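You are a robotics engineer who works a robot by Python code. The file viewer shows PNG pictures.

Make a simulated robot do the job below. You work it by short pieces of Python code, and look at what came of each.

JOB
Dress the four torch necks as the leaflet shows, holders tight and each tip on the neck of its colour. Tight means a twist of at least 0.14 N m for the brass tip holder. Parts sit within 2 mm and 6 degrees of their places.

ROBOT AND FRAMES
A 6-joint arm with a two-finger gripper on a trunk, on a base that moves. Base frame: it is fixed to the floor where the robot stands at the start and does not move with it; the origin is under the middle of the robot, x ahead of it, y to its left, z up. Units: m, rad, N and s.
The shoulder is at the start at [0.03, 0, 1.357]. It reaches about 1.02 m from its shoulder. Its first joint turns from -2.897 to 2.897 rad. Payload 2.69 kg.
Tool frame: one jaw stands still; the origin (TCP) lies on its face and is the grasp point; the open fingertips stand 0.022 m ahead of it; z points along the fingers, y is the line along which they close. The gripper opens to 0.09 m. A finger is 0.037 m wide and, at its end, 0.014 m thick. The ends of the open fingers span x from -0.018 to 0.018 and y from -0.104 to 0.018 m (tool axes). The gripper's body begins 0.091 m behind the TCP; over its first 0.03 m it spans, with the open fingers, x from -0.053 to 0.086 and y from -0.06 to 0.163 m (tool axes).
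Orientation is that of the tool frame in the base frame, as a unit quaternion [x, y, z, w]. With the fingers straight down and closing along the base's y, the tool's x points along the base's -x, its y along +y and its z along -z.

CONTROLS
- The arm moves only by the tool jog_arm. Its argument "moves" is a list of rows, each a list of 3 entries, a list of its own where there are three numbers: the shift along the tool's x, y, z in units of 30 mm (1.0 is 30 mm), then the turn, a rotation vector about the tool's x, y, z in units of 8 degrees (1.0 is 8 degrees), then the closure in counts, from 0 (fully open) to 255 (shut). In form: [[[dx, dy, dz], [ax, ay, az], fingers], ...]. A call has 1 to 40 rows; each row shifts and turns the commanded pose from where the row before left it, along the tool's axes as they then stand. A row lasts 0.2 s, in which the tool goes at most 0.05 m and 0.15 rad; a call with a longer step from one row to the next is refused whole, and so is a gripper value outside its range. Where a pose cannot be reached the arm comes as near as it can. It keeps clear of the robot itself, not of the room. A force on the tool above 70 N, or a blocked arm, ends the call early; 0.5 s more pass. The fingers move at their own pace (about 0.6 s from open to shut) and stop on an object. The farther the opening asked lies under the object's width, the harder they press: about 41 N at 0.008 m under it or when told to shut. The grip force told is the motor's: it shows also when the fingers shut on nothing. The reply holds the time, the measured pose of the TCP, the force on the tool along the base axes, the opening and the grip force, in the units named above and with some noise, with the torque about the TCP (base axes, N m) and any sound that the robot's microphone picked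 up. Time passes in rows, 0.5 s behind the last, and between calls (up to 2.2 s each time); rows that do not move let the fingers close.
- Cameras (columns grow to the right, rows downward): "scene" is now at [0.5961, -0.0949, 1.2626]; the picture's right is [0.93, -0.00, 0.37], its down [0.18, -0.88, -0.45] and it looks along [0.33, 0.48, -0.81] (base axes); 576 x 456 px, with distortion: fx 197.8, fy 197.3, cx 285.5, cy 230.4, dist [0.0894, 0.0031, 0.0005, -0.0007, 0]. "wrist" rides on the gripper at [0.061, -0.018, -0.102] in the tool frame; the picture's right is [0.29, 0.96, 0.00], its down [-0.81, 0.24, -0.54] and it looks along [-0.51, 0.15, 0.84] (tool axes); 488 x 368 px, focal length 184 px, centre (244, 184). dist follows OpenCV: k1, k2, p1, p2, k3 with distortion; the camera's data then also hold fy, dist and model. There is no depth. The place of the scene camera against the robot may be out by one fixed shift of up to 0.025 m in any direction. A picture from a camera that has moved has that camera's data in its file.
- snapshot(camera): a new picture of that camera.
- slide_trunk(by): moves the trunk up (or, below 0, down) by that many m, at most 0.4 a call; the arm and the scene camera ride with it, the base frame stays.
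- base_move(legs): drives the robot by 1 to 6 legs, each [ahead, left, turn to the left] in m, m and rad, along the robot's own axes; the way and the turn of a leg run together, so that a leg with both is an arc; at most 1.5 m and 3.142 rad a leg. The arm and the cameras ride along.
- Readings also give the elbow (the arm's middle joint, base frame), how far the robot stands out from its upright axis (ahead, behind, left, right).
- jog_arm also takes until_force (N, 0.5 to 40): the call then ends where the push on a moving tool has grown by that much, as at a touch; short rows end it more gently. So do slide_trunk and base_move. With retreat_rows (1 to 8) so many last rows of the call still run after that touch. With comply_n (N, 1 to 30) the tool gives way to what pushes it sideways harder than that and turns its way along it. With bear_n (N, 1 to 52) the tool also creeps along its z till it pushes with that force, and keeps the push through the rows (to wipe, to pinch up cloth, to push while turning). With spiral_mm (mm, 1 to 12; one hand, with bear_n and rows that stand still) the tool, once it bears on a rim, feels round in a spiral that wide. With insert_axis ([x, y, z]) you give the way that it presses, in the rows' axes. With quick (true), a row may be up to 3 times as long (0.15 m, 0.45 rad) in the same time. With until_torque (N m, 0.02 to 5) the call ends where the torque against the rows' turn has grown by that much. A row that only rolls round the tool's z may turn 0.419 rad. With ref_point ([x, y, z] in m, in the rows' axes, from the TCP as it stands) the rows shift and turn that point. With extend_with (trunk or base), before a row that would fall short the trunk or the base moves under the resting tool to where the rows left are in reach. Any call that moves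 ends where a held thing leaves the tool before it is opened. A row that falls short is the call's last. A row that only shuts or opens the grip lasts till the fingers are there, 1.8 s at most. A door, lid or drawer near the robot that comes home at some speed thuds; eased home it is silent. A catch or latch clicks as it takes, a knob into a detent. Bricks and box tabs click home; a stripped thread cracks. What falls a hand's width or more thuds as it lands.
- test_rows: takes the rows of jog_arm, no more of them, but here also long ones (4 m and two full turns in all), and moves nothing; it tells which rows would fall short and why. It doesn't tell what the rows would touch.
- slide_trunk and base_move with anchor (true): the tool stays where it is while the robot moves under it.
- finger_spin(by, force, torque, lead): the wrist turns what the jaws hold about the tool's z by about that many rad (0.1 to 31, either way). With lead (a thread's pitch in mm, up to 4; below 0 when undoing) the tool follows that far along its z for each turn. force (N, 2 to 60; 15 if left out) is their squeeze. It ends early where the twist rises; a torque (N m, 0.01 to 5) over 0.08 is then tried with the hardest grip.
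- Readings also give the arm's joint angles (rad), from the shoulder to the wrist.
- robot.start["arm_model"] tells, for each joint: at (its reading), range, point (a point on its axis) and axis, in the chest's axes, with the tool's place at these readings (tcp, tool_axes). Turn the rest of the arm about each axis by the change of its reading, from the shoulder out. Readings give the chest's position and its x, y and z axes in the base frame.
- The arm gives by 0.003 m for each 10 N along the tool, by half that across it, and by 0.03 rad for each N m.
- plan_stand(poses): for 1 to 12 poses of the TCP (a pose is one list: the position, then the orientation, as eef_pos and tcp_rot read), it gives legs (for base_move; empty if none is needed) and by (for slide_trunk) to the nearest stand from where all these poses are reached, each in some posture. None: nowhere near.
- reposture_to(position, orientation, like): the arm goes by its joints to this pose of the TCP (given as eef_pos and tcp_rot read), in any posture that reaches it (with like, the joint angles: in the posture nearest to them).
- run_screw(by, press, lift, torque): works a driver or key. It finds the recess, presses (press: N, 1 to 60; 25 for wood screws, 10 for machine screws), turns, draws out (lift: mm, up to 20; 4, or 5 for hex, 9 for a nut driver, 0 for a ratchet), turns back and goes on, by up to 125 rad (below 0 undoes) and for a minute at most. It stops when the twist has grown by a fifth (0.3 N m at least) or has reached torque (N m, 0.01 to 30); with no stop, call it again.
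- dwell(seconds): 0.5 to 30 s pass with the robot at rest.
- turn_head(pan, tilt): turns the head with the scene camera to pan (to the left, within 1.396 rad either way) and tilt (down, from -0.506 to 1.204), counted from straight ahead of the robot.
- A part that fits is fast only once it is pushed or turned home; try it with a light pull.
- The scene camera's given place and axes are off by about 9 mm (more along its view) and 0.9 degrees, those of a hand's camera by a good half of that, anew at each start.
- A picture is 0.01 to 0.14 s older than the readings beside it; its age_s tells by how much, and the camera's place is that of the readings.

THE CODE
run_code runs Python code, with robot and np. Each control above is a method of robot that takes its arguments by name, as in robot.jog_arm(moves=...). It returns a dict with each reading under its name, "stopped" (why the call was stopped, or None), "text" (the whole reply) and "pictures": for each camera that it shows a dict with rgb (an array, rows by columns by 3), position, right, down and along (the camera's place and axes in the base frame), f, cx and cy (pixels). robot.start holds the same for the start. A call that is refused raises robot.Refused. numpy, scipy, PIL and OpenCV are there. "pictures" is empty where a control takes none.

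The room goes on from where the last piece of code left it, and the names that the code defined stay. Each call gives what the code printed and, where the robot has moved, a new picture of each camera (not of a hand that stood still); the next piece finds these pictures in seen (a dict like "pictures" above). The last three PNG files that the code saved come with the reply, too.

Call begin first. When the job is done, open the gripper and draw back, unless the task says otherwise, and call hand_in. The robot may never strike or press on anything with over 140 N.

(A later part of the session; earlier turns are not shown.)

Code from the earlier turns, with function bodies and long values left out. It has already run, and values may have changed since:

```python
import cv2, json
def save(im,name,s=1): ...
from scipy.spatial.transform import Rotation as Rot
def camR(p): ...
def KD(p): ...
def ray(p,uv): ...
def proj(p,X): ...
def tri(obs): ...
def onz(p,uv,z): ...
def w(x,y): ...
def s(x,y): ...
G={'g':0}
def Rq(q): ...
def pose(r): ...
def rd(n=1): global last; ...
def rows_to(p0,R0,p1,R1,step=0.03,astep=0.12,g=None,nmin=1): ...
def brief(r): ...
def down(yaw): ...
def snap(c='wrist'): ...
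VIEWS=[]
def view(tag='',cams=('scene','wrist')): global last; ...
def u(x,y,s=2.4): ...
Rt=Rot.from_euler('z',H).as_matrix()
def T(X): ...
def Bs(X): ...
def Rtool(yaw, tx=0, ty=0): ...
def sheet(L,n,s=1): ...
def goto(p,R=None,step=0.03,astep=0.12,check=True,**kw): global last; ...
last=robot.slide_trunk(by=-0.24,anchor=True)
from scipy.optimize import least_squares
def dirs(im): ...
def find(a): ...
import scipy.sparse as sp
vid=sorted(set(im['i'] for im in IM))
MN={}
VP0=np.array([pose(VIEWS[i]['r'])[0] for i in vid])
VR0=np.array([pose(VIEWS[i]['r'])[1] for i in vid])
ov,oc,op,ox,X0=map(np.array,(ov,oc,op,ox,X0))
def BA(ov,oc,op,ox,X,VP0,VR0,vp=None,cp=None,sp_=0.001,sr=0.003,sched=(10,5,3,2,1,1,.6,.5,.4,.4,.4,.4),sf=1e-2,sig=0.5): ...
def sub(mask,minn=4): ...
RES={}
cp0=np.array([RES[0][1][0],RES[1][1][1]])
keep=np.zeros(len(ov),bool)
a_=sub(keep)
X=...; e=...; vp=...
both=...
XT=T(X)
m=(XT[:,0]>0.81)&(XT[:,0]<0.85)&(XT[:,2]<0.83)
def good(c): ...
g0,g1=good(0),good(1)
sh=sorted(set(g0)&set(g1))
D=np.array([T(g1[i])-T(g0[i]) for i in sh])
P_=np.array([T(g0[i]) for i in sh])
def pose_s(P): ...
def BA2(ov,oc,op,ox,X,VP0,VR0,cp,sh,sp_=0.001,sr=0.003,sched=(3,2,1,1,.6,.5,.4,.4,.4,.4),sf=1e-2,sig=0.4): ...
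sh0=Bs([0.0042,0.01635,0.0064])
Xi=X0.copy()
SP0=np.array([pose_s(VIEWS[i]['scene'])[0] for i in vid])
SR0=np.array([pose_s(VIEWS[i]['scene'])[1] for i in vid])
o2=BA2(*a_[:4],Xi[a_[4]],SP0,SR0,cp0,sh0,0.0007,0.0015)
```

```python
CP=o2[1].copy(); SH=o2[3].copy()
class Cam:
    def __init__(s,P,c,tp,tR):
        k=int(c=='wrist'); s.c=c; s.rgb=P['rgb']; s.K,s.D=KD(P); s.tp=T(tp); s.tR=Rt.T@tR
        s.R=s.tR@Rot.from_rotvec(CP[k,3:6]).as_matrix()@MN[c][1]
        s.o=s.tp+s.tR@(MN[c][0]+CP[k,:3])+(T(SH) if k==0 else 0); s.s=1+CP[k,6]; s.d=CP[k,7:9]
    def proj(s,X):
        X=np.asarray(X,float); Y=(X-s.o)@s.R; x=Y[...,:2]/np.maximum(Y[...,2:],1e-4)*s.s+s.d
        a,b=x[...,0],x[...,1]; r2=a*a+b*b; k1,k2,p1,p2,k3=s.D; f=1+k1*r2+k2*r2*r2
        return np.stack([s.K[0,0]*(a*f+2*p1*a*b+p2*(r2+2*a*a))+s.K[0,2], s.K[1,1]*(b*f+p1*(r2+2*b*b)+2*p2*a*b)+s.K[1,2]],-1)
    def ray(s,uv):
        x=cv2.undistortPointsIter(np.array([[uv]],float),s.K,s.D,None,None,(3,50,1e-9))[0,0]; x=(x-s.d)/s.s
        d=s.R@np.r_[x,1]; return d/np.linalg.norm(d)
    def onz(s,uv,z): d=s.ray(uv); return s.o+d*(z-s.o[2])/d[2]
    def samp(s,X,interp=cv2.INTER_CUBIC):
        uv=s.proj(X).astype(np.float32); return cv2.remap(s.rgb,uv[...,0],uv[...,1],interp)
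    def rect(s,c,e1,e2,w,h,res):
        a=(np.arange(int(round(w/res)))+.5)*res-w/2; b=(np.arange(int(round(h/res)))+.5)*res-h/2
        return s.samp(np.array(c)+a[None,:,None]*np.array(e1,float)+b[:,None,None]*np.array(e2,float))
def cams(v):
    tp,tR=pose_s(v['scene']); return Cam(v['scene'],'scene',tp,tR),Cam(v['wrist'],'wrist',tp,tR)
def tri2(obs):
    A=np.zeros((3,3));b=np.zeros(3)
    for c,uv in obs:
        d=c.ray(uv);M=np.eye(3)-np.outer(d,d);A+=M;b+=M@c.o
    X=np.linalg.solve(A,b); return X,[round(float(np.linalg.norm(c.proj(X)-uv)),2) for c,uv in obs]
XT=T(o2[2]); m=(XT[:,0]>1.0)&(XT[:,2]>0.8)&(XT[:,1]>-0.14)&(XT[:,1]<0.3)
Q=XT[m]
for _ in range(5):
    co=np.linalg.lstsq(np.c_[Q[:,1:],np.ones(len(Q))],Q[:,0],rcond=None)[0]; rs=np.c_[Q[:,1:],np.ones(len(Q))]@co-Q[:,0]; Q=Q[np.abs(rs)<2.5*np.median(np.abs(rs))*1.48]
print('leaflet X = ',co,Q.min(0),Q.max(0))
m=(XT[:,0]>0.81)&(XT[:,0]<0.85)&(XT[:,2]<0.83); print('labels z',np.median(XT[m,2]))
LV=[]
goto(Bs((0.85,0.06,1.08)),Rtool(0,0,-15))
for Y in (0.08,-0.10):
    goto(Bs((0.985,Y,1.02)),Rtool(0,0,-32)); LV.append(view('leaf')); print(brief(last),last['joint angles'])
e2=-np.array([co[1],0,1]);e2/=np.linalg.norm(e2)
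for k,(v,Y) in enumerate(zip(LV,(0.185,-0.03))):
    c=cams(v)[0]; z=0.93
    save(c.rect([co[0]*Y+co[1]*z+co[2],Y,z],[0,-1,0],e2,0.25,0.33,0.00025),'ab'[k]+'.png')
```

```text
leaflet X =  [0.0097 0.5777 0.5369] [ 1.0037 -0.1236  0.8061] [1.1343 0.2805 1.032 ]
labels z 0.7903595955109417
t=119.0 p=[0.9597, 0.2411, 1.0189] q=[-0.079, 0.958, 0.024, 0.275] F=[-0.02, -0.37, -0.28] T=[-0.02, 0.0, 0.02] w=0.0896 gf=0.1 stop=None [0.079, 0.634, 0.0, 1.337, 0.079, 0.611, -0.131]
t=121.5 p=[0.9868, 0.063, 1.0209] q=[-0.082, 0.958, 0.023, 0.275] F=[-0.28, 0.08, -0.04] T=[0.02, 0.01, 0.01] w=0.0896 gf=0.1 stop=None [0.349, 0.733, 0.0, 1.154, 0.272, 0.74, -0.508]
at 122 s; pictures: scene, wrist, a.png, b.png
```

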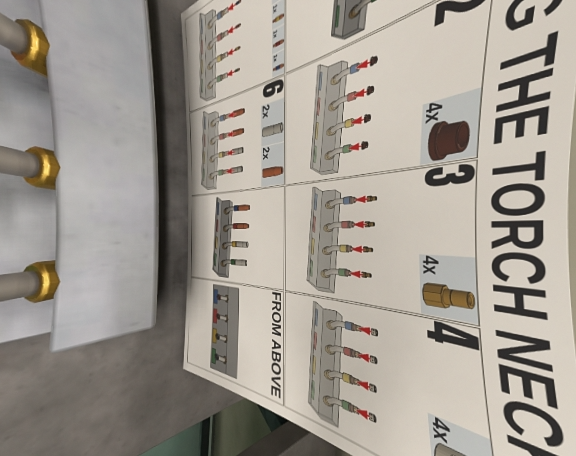

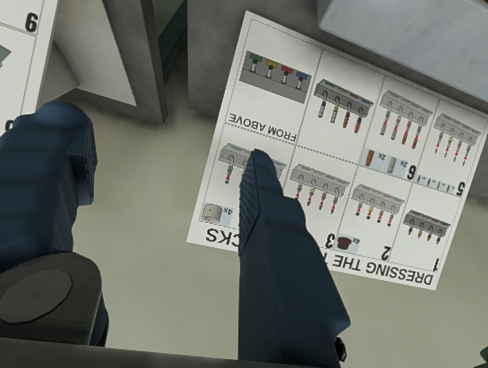

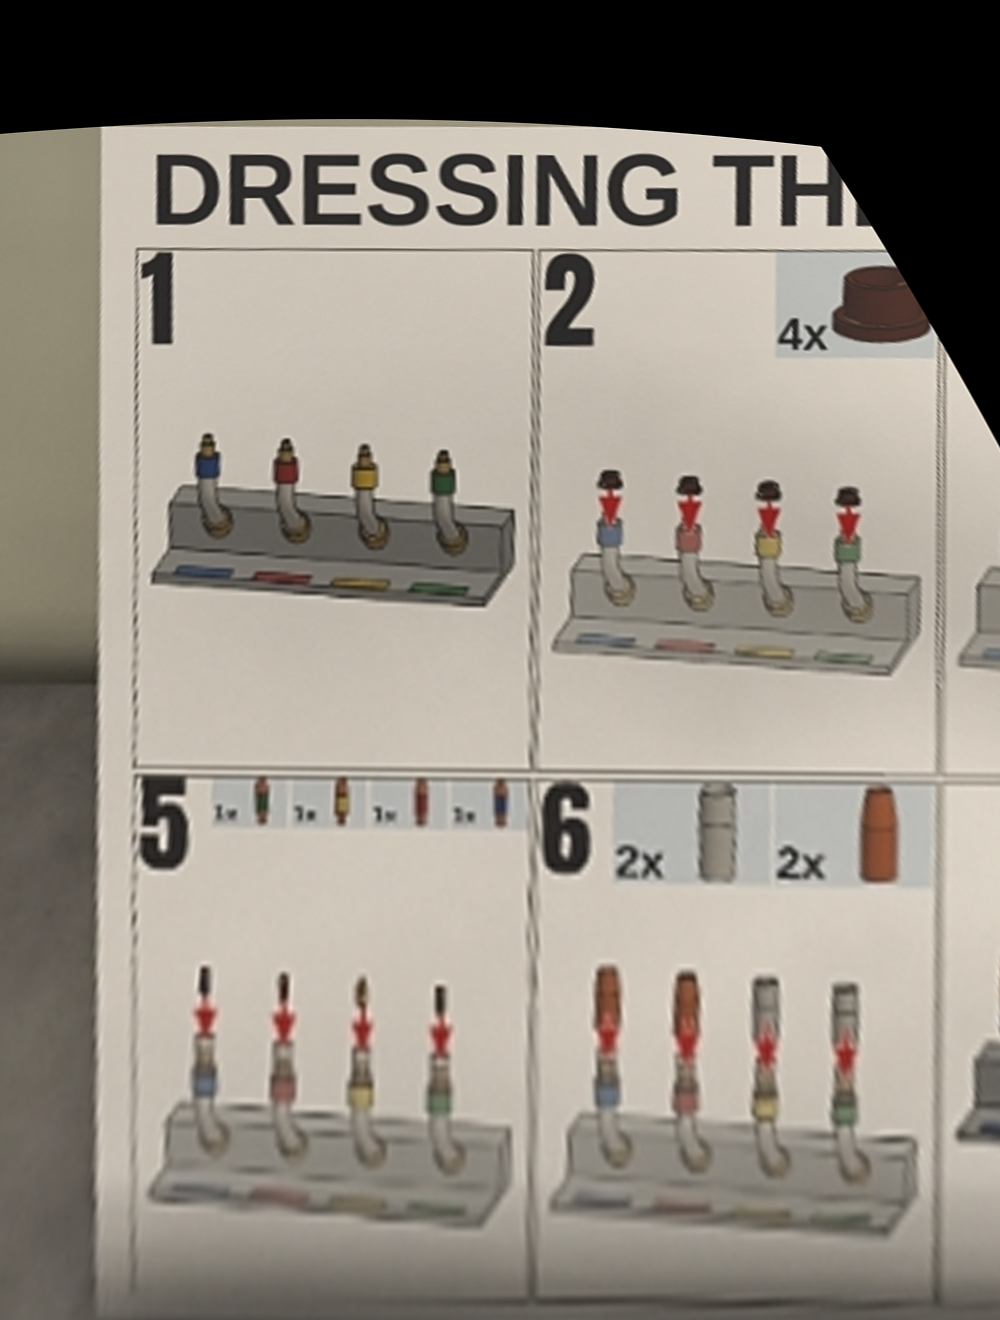

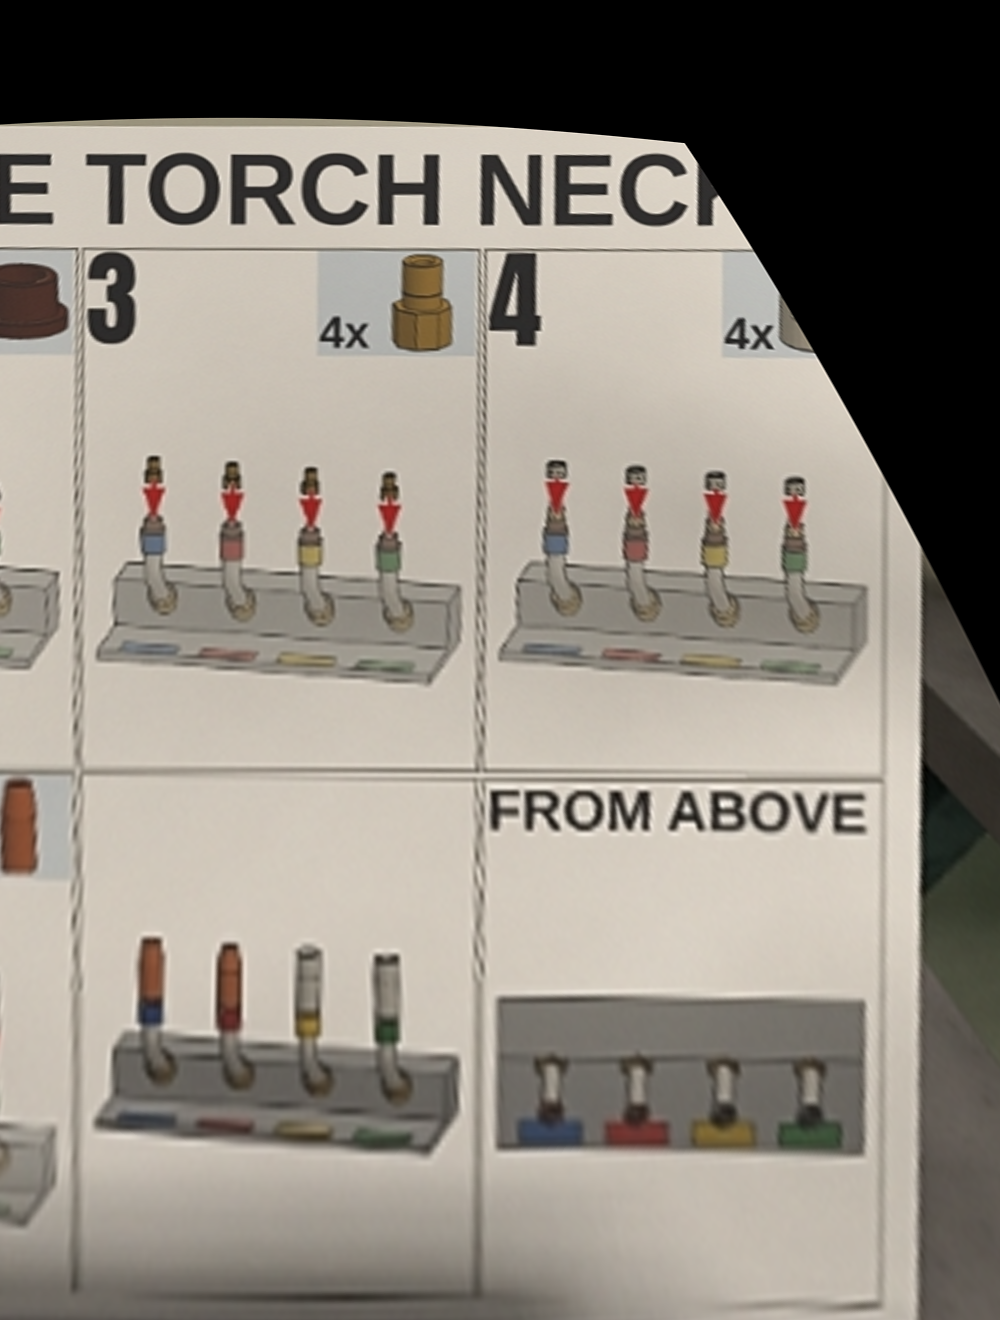

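```python
goto(Bs((0.85,-0.05,1.06)),Rtool(0,0,-10))
NECK={'g':np.array([0.846,-0.002]),'y':np.array([0.846,0.083]),'r':np.array([0.847,0.167]),'b':np.array([0.847,0.252])}
NV={k:[] for k in NECK}
goto(Bs((0.74,-0.10,1.0)),Rtool(0,0,-28))
for k in 'gyrb':
    goto(Bs((0.755,NECK[k][1]-0.132,0.945)),Rtool(0,0,-28)); NV[k].append(view('neck side')); print(brief(last),last['joint angles'])
goto(Bs((0.73,0.18,1.02)),Rtool(-30))
goto(Bs((0.727,0.235,1.0)),Rtool(-90))
for k in 'bryg':
    goto(Bs((0.727,NECK[k][1]-0.016,0.96)),Rtool(-90)); NV[k].append(view('neck top')); print(brief(last))
def grid(im,x0,y0,res,sx,sy,stepmm=5):
    im=im.copy(); h,w=im.shape[:2]
    for ax,(o,sg,n) in enumerate(((x0,sx,w),(y0,sy,h))):
        lo,hi=sorted((o,o+sg*n*res))
        for mm in range(int(np.ceil(lo*1000)),int(hi*1000)+1):
            q=int(round((mm/1000-o)/sg/res-.5)); L=14 if mm%stepmm==0 else 6
            if ax==0: cv2.line(im,(q,0),(q,L),(0,255,255),1)
            else: cv2.line(im,(0,q),(L,q),(0,255,255),1)
            if mm%stepmm==0:
                cv2.putText(im,str(mm),(q-10,26) if ax==0 else (16,q+4),0,0.36,(0,255,255),1,cv2.LINE_AA)
    return im
def side(c,xy,z0,z1,w=0.04,res=0.0001):
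    d=np.r_[np.array(xy)-c.o[:2],0]; d/=np.linalg.norm(d); e1=np.cross(d,[0,0,1])
    return grid(c.rect([xy[0],xy[1],(z0+z1)/2],e1,[0,0,-1],w,z1-z0,res),-w/2,z1,res,1,-1)
def top(c,xy,z,w=0.04,res=0.0001):  # picture right = -Y, up = +X
    return grid(c.rect([xy[0],xy[1],z],[0,-1,0],[-1,0,0],w,w,res),xy[1]+w/2,xy[0]+w/2,res,-1,-1)
save(np.hstack([side(cams(NV[k][0])[0],NECK[k],0.865,0.96) for k in 'bryg']),'a.png')
save(np.hstack([top(cams(NV[k][1])[0],NECK[k],0.94) for k in 'bryg']),'b.png')
```

```text
t=126.0 p=[0.7668, -0.0088, 0.9438] q=[-0.08, 0.967, 0.02, 0.24] F=[-0.28, -0.26, 0.09] T=[0.01, 0.02, 0.0] w=0.0896 gf=0.1 stop=None [0.564, 0.403, 0.0, 1.934, 0.604, 0.454, -1.065]
t=127.5 p=[0.753, 0.078, 0.9427] q=[-0.079, 0.967, 0.02, 0.243] F=[0.29, 0.0, 0.15] T=[0.02, 0.01, 0.0] w=0.0896 gf=0.0 stop=None [0.401, 0.323, 0.0, 2.066, 0.579, 0.339, -0.909]
t=129.2 p=[0.7389, 0.1599, 0.947] q=[-0.079, 0.967, 0.019, 0.243] F=[0.62, -0.1, -0.22] T=[-0.02, -0.01, 0.0] w=0.0896 gf=0.0 stop=None [0.223, 0.271, 0.0, 2.14, 0.4, 0.265, -0.583]
t=130.9 p=[0.7245, 0.2415, 0.9443] q=[-0.079, 0.968, 0.019, 0.238] F=[0.34, 0.07, -0.11] T=[0.04, -0.01, -0.01] w=0.0896 gf=0.1 stop=None [0.028, 0.255, 0.0, 2.166, 0.042, 0.234, -0.065]
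t=136.8 p=[0.6763, 0.3534, 0.9603] q=[0.647, 0.763, 0.001, 0.0] F=[-0.26, -0.2, 0.03] T=[-0.01, 0.01, 0.0] w=0.0896 gf=0.0 stop=None
t=138.5 p=[0.6948, 0.2673, 0.9611] q=[0.647, 0.763, 0.001, 0.0] F=[-0.27, 0.17, -0.25] T=[-0.02, 0.0, -0.04] w=0.0896 gf=0.0 stop=None
t=140.7 p=[0.7042, 0.1864, 0.9588] q=[0.647, 0.763, 0.002, -0.001] F=[-0.06, -0.2, -0.06] T=[-0.02, 0.02, -0.02] w=0.0896 gf=0.0 stop=None
t=142.4 p=[0.7219, 0.1019, 0.9605] q=[0.643, 0.766, -0.001, 0.001] F=[0.09, 0.09, -0.22] T=[0.0, 0.02, 0.03] w=0.0896 gf=0.0 stop=None
at 142 s; pictures: scene, wrist, a.png, b.png
```

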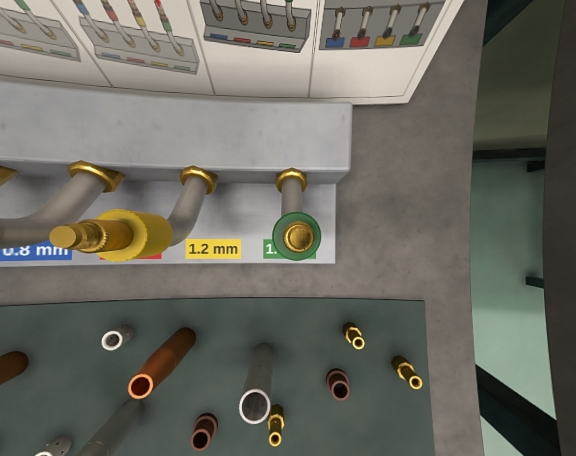

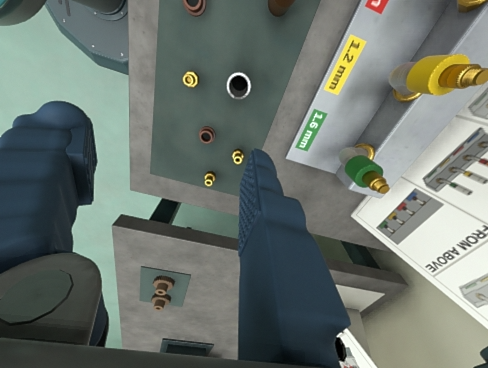

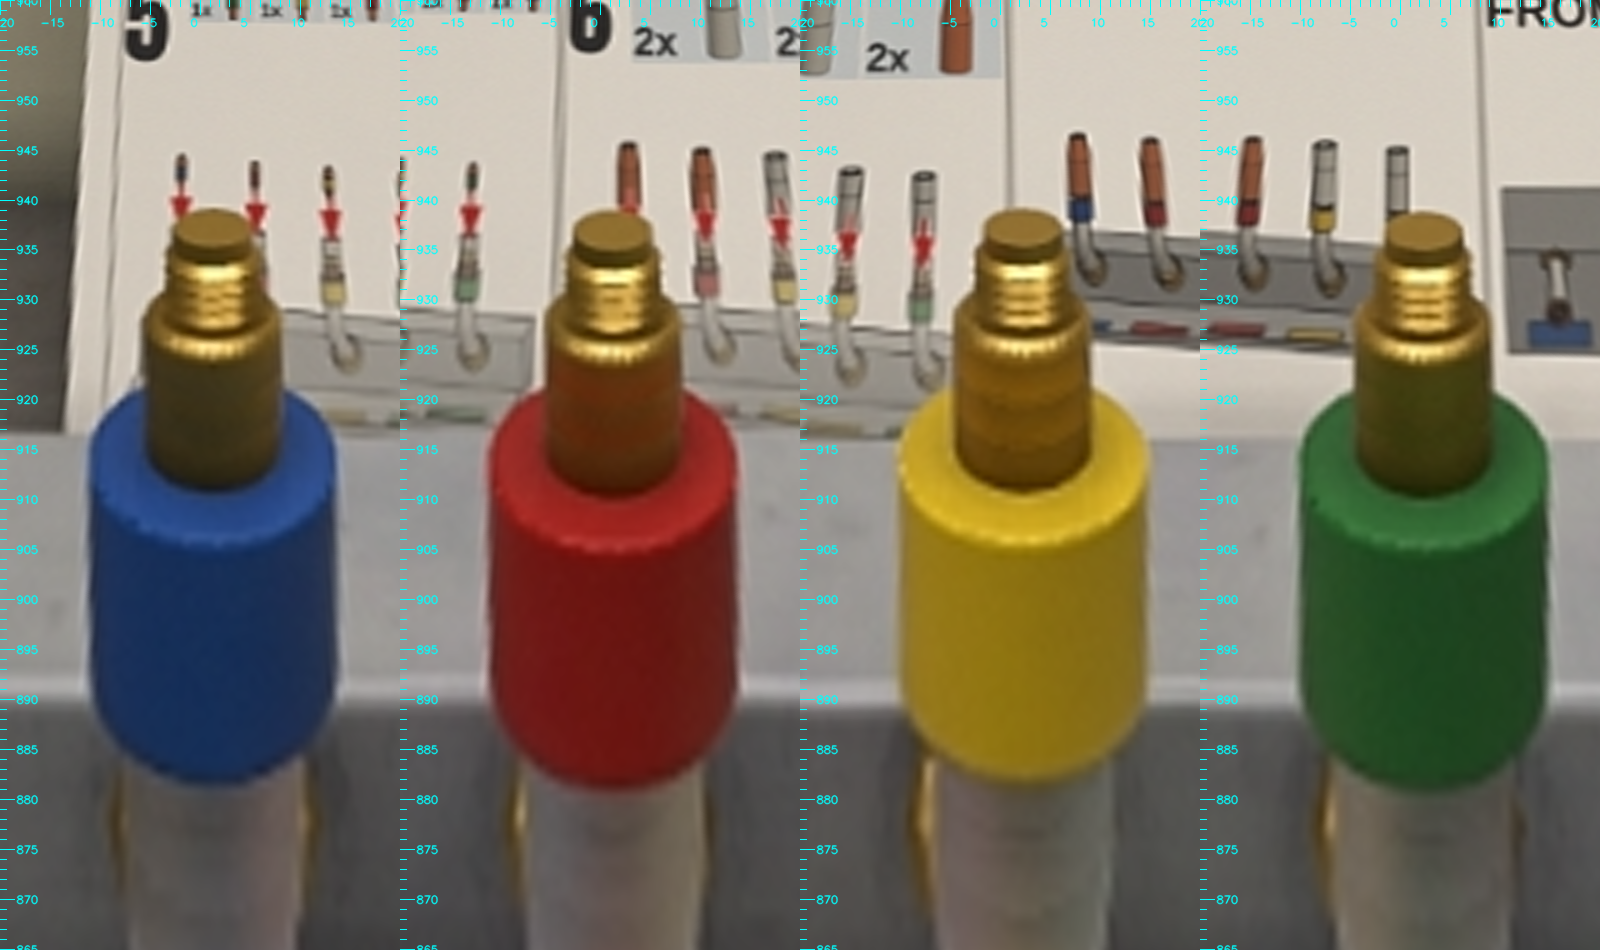

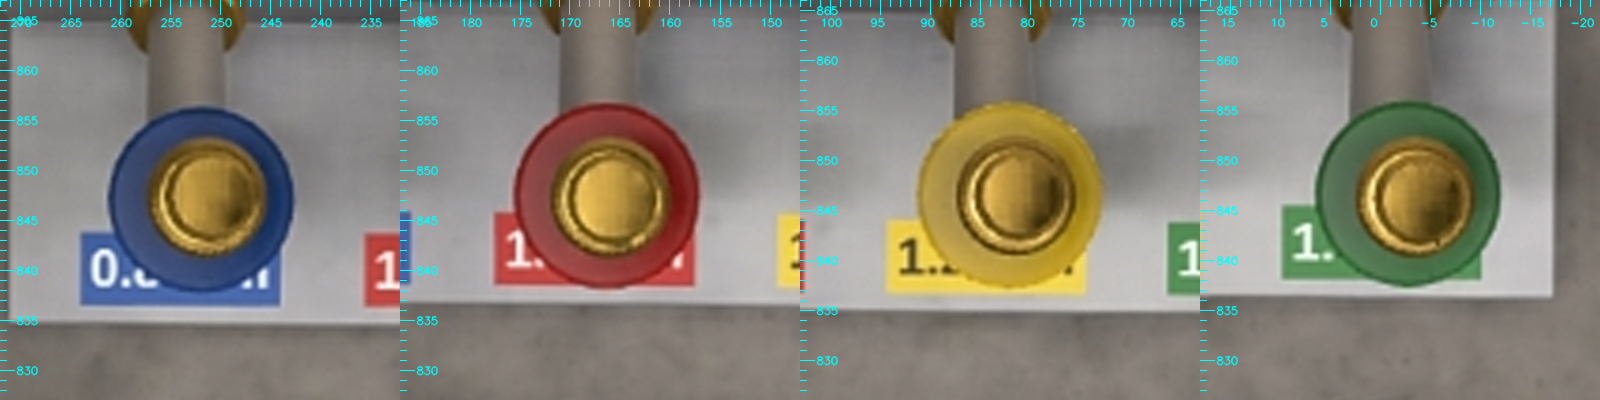

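```python
def circfit(c,xy,z,r,dr=0.002,ang=None,chan=None,sign=0,it=3):
    xy=np.array(xy,float); th=np.radians(np.arange(0,360,4)) if ang is None else np.radians(ang)
    U=np.c_[np.cos(th),np.sin(th)]
    for k in range(it):
        rr=r+np.linspace(-dr,dr,61)
        X=np.zeros((len(th),61,3));X[...,:2]=xy+U[:,None]*rr[None,:,None];X[...,2]=z
        im=cv2.GaussianBlur(c.samp(X).astype(np.float32),(0,0),sigmaX=2,sigmaY=0.5)
        g=np.gradient(im,axis=1)
        g=np.linalg.norm(g,axis=2) if sign==0 else sign*g.sum(2)
        j=g[:,2:-2].argmax(1)+2; Pn=xy+U*rr[j][:,None]
        f=least_squares(lambda q:(np.linalg.norm(Pn-q[:2],axis=1)-q[2])*1000,np.r_[xy,r],loss='cauchy',f_scale=0.12,x_scale=0.001)
        xy=f.x[:2]; r=f.x[2]; dr=max(dr*0.6,0.0008)
    return xy,r,np.median(np.abs(f.fun))
for k in 'bryg':
    xy,r_,e_=circfit(cams(NV[k][1])[0],NECK[k],0.914,0.0125); NECK[k]=xy; print(k,xy,r_,e_)
goto(Bs((0.70,-0.08,1.0)),Rtool(-45))
MV=[]
goto(Bs((0.68,-0.22,0.95)),Rtool(0))
for Y in (-0.22,-0.12,-0.02,0.08,0.18,0.28,0.38):
    goto(Bs((0.68,Y,0.915)),Rtool(0)); MV.append(view('mat'))
print(brief(last))
def ortho(c,x0,x1,y0,y1,z,res):
    return grid(c.rect([(x0+x1)/2,(y0+y1)/2,z],[0,-1,0],[-1,0,0],y1-y0,x1-x0,res),y1,x1,res,-1,-1,20)
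save(np.vstack([ortho(cams(MV[1])[0],0.6,0.8,-0.16,0.16,0.795,0.00025),ortho(cams(MV[3])[0],0.6,0.8,0.05,0.37,0.795,0.00025)]),'a.png')
save(ortho(cams(MV[5])[0],0.6,0.8,0.25,0.57,0.795,0.00025),'b.png')
```

```text
b [0.8475 0.2506] 0.012492039624520898 0.027412708656359384
r [0.8469 0.1656] 0.012515478532390274 0.02954451193415853
y [0.8465 0.0806] 0.012533023738498163 0.05992949021015395
g [ 0.8458 -0.0044] 0.012511238090510857 0.03195369981571095
t=159.1 p=[0.6084, 0.4879, 0.9159] q=[-0.084, 0.996, -0.001, -0.001] F=[0.05, -0.24, 0.05] T=[-0.02, -0.01, -0.01] w=0.0896 gf=0.1 stop=None
at 159 s; pictures: scene, wrist, a.png, b.png
```

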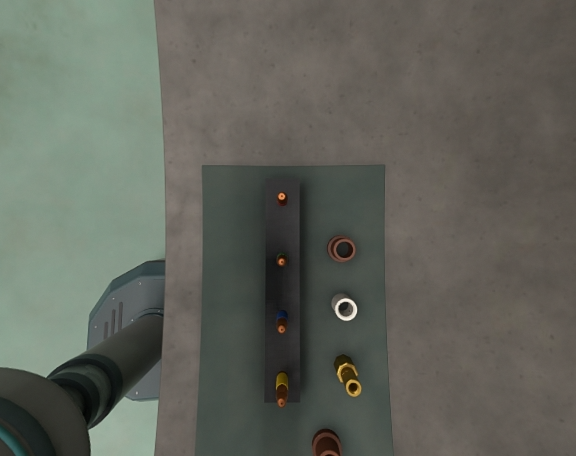

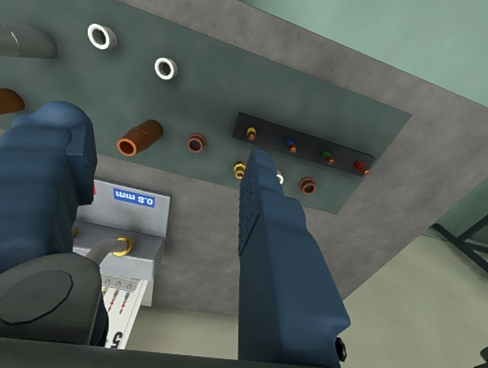

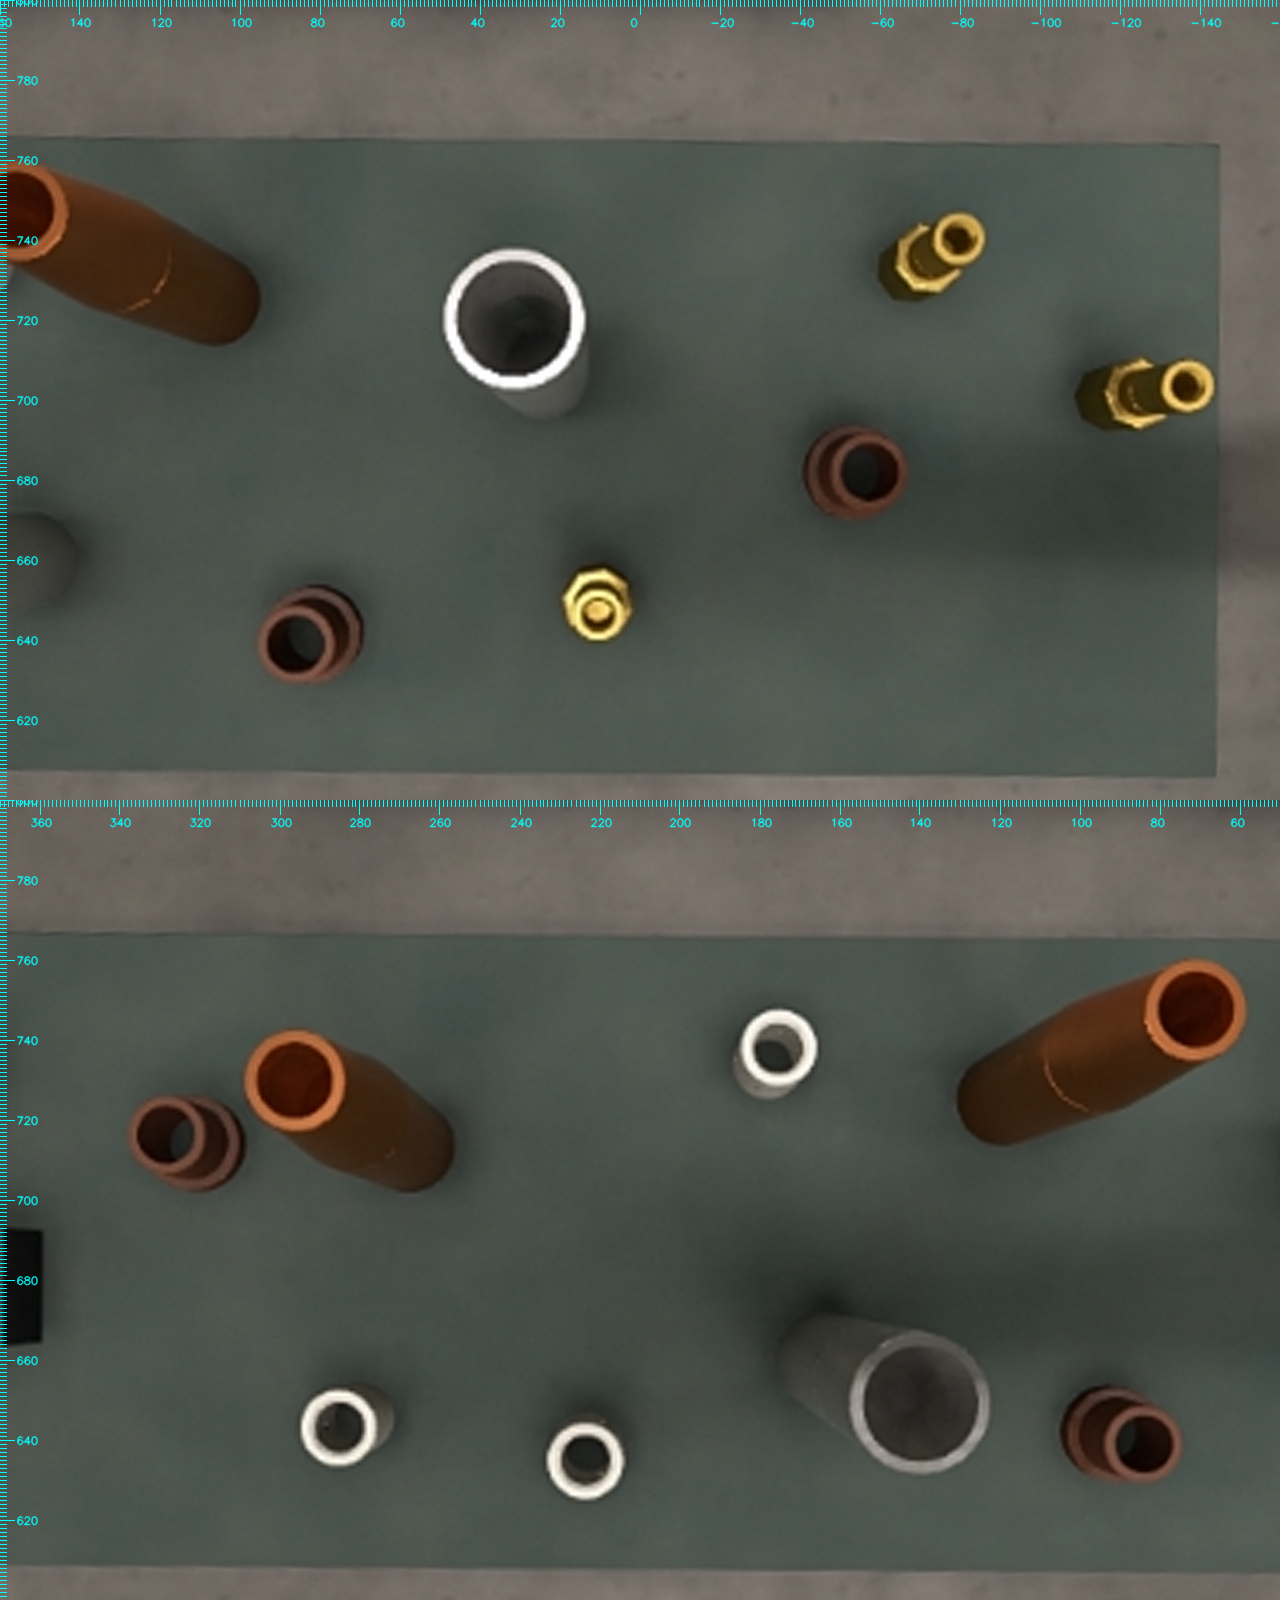

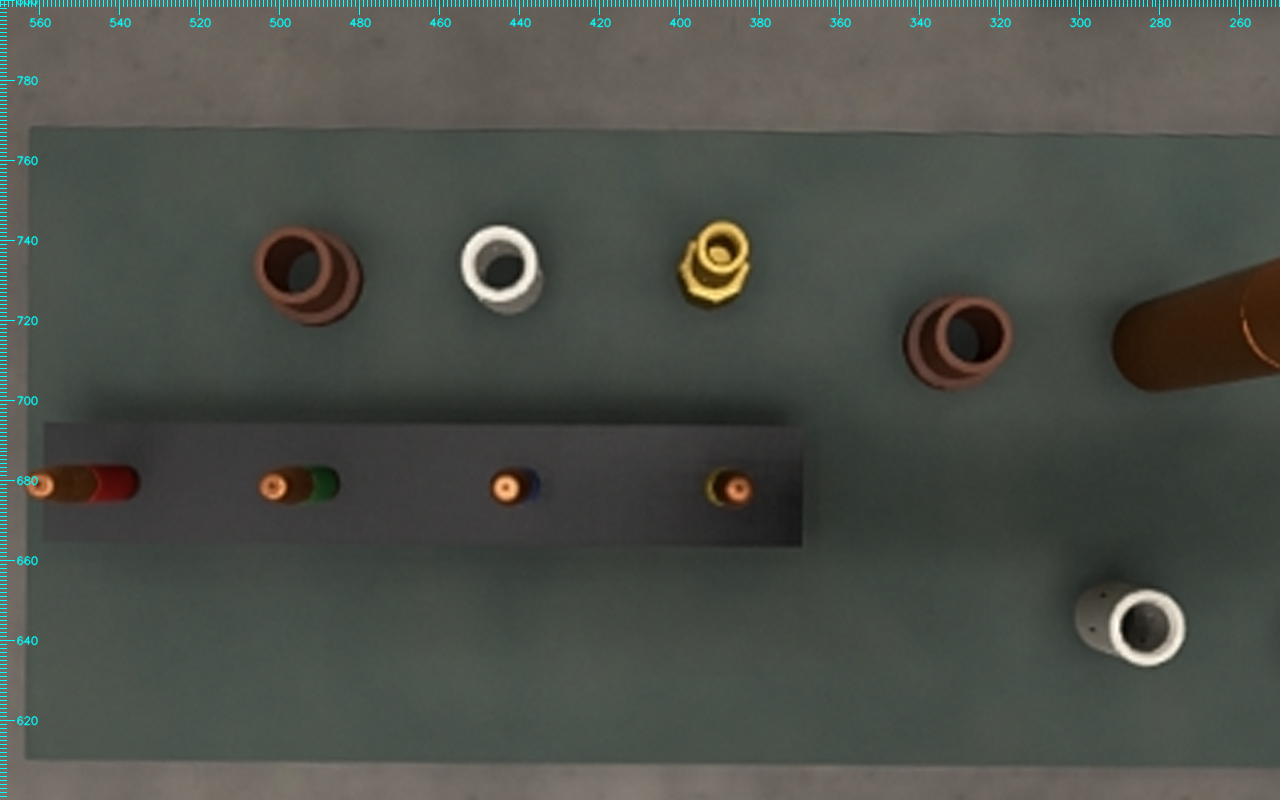

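```python
from scipy.optimize import minimize
from scipy.ndimage import map_coordinates
TH=np.radians(np.arange(0,360,7.5)); UU=np.c_[np.cos(TH),np.sin(TH),0*TH]
def gray(c):
    if not hasattr(c,'g'): c.g=cv2.resize(np.sqrt(c.rgb.astype(np.float32)[...,0]),None,fx=4,fy=4,interpolation=cv2.INTER_CUBIC)
    return c.g
def gs(c,X):
    uv=(c.proj(X)+.5)*4-.5; return map_coordinates(gray(c),[uv[...,1],uv[...,0]],order=1,mode='nearest')
def ringscore(cs,X,ri,ro,d=0.0005):
    s=0
    for c in cs:
        v=gs(c,X+UU[None]*np.array([ri-d,ri+d,ro-d,ro+d])[:,None,None])
        s+=np.tanh((v[1]-v[0])/4).mean()+np.tanh((v[2]-v[3])/4).mean()
    return s/len(cs)
def ringfit(cs,X,ri,ro,span=(3,3,4),freer=True):
    X=np.array(X,float)
    best=max(((ringscore(cs,X+np.array([a,b,c_])*1e-3,ri,ro,0.0008),a,b,c_) for a in range(-span[0],span[0]+1) for b in range(-span[1],span[1]+1) for c_ in range(-span[2],span[2]+1,2)))
    q0=np.r_[X*1000+best[1:],ri*1000,ro*1000]
    if not freer:
        f=minimize(lambda q:-ringscore(cs,q/1000,ri,ro),q0[:3],method='Nelder-Mead',options=dict(initial_simplex=q0[:3]+np.r_[np.zeros((1,3)),np.eye(3)*.6],xatol=.01)); return np.r_[f.x/1000,ri,ro],-f.fun
    f=minimize(lambda q:-ringscore(cs,q[:3]/1000,q[3]/1000,q[4]/1000),q0,method='Nelder-Mead',options=dict(initial_simplex=q0+np.r_[np.zeros((1,5)),np.eye(5)*.6],xatol=.01))
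    return f.x/1000,-f.fun
MC=[cams(v)[0] for v in MV]
init={'i1':(.682,-.053,.799,.007,.0095),'i2':(.641,.083,.799,.007,.0095),'i3':(.715,.327,.799,.007,.0095),'i4':(.732,.495,.799,.007,.0095),
'h1':(.702,-.124,.810,.0035,.006),'h2':(.735,-.072,.810,.0035,.006),'h3':(.650,.011,.810,.0035,.006),'h4':(.733,.391,.810,.0035,.006),
'd1':(.735,.177,.801,.006,.009),'d2':(.637,.223,.801,.006,.009),'d3':(.645,.284,.801,.006,.009),'d4':(.733,.444,.801,.006,.009),
'ng1':(.709,.025,.848,.0095,.012),'ng2':(.659,.161,.848,.0095,.012),'nc1':(.727,.113,.848,.0065,.0085),'nc2':(.714,.271,.848,.0065,.0085)}
PART={}
for k,q in init.items():
    cs=sorted(MC,key=lambda c:abs(c.o[1]-q[1]))[:2 if k[0]=='n' else 3]
    x,s_=ringfit(cs,q[:3],q[3],q[4]); PART[k]=x; print(k,x*1000,round(s_,2))
print(cams(MV[0])[0].o)
```

```text
i1 [681.9908 -56.6393 796.7937   7.0848   9.4402] 1.05
i2 [639.398   85.2427 796.617    7.064    9.3905] 1.23
i3 [715.9548 327.2826 796.7134   7.0904   9.4159] 1.18
i4 [733.2152 496.0041 796.6148   7.0318   9.4534] 1.02
h1 [ 701.765  -125.3214  808.9503    4.0043    5.7676] 0.99
h2 [735.7858 -72.7571 808.6552   3.9446   5.7908] 1.0
h3 [649.158   10.3938 809.0251   3.9925   5.8096] 1.55
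h4 [733.3865 391.2745 808.3896   3.6332   5.8237] 1.35
d1 [737.5384 175.6297 796.3552   6.1085   9.3798] 1.69
d2 [635.2541 223.4737 796.3631   6.0651   9.3848] 1.75
d3 [643.4429 284.5761 796.5487   6.0702   9.3483] 1.73
d4 [733.501  444.8332 796.5288   6.1231   9.3421] 1.69
ng1 [708.8804  25.313  847.0795  10.1601  12.3569] 1.77
ng2 [658.7035 161.4158 846.829   10.1645  12.3626] 1.58
nc1 [728.0768 112.8507 846.8037   6.6711   8.8654] 1.67
nc2 [715.5749 271.5596 846.9826   6.6446   8.8185] 1.72
[ 0.683  -0.0872  0.9678]
at 159 s; pictures: none, as the robot has not moved
```

```python
def pickc(xy,dy): return min(MC,key=lambda c:abs(c.o[1]-xy[1]-dy))
L=[]
for k,dy in (('i4',-0.17),('h4',0.13),('d3',0.14)):
    L.append(side(pickc(PART[k],dy),PART[k][:2],0.76,0.83,w=0.036))
TIP={'y':(0.678,0.388),'b':(0.6785,0.439),'g':(0.679,0.490),'r':(0.6795,0.541)}
L.append(side(pickc(TIP['y'],-0.17),TIP['y'],0.76,0.83,w=0.026))
L.append(side(pickc(TIP['g'],-0.17),TIP['g'],0.76,0.83,w=0.026))
save(np.hstack(L),'a.png')
L=[side(pickc(PART[k],dy),PART[k][:2],0.76,0.865,w=0.04) for k,dy in (('ng1',-0.11),('ng2',-0.15),('nc1',-0.11),('nc2',0.14))]
save(np.hstack(L),'b.png')
```

```text
at 159 s; pictures: a.png, b.png
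```

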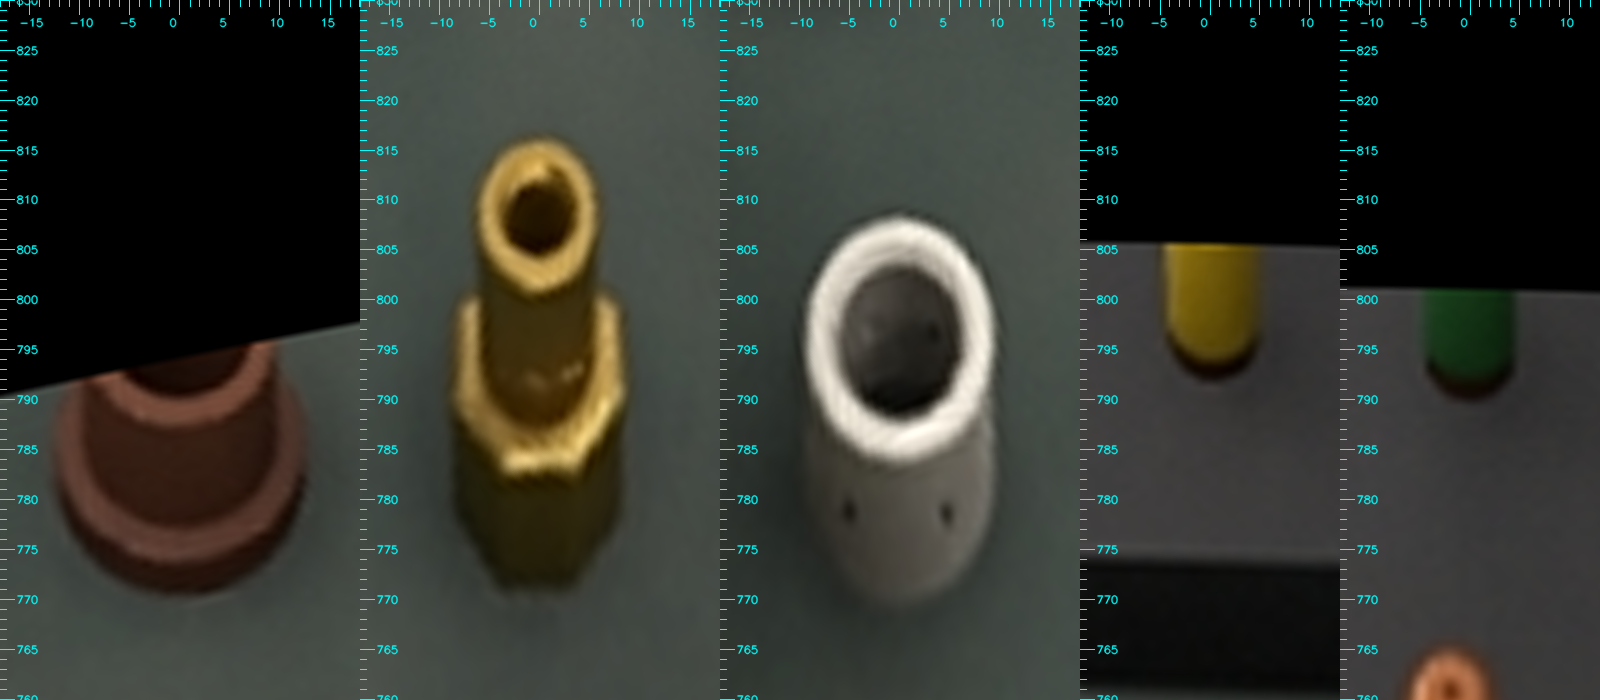

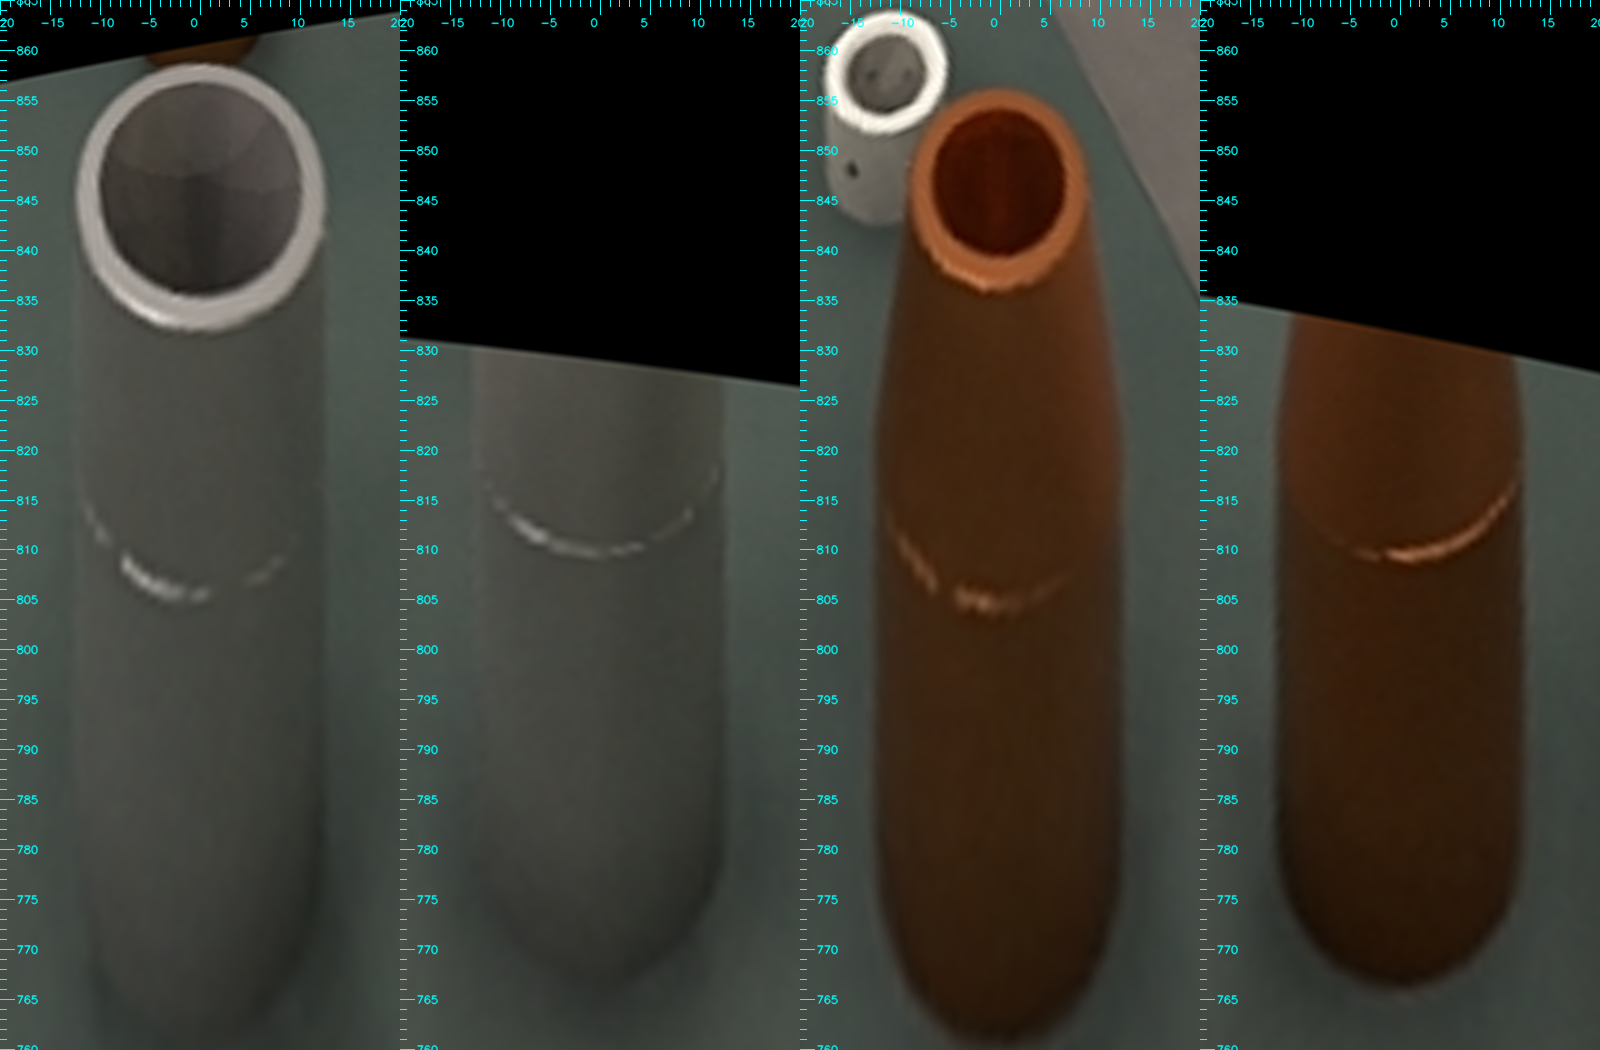

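```python
goto(Bs((0.74,0.50,0.90)),Rtool(0))
GV={}
for g in (255,235,220,205,190,175,150):
    G['g']=g; rd(1); v=view('grip'); GV[g]=v; print(g,last['gripper_width'],last['grasp_force'])
def toolcam(v):
    return Cam(v['wrist'],'wrist',np.zeros(3),Rt)   # camera in tool frame
def toolside(v,x=0.0185,y0=-0.055,y1=0.025,z0=-0.04,z1=0.035,res=0.00016):
    c=toolcam(v); im=c.rect([x,(y0+y1)/2,(z0+z1)/2],[0,1,0],[0,0,1],y1-y0,z1-z0,res)
    im=(255*(im/255.)**0.6).astype(np.uint8)
    return grid(im,y0,z0,res,1,1)
save(sheet([toolside(GV[g]) for g in (255,220,205,190,175,150)],3),'a.png')
save(GV[205]['wrist']['rgb'][100:300,130:330],'b.png',5)
```

```text
255 0.0 30.9
235 0.008 0.0
220 0.0119 0.1
205 0.0178 0.1
190 0.0228 0.0
175 0.0281 0.1
150 0.0368 0.0
at 170 s; pictures: scene, wrist, a.png, b.png
```

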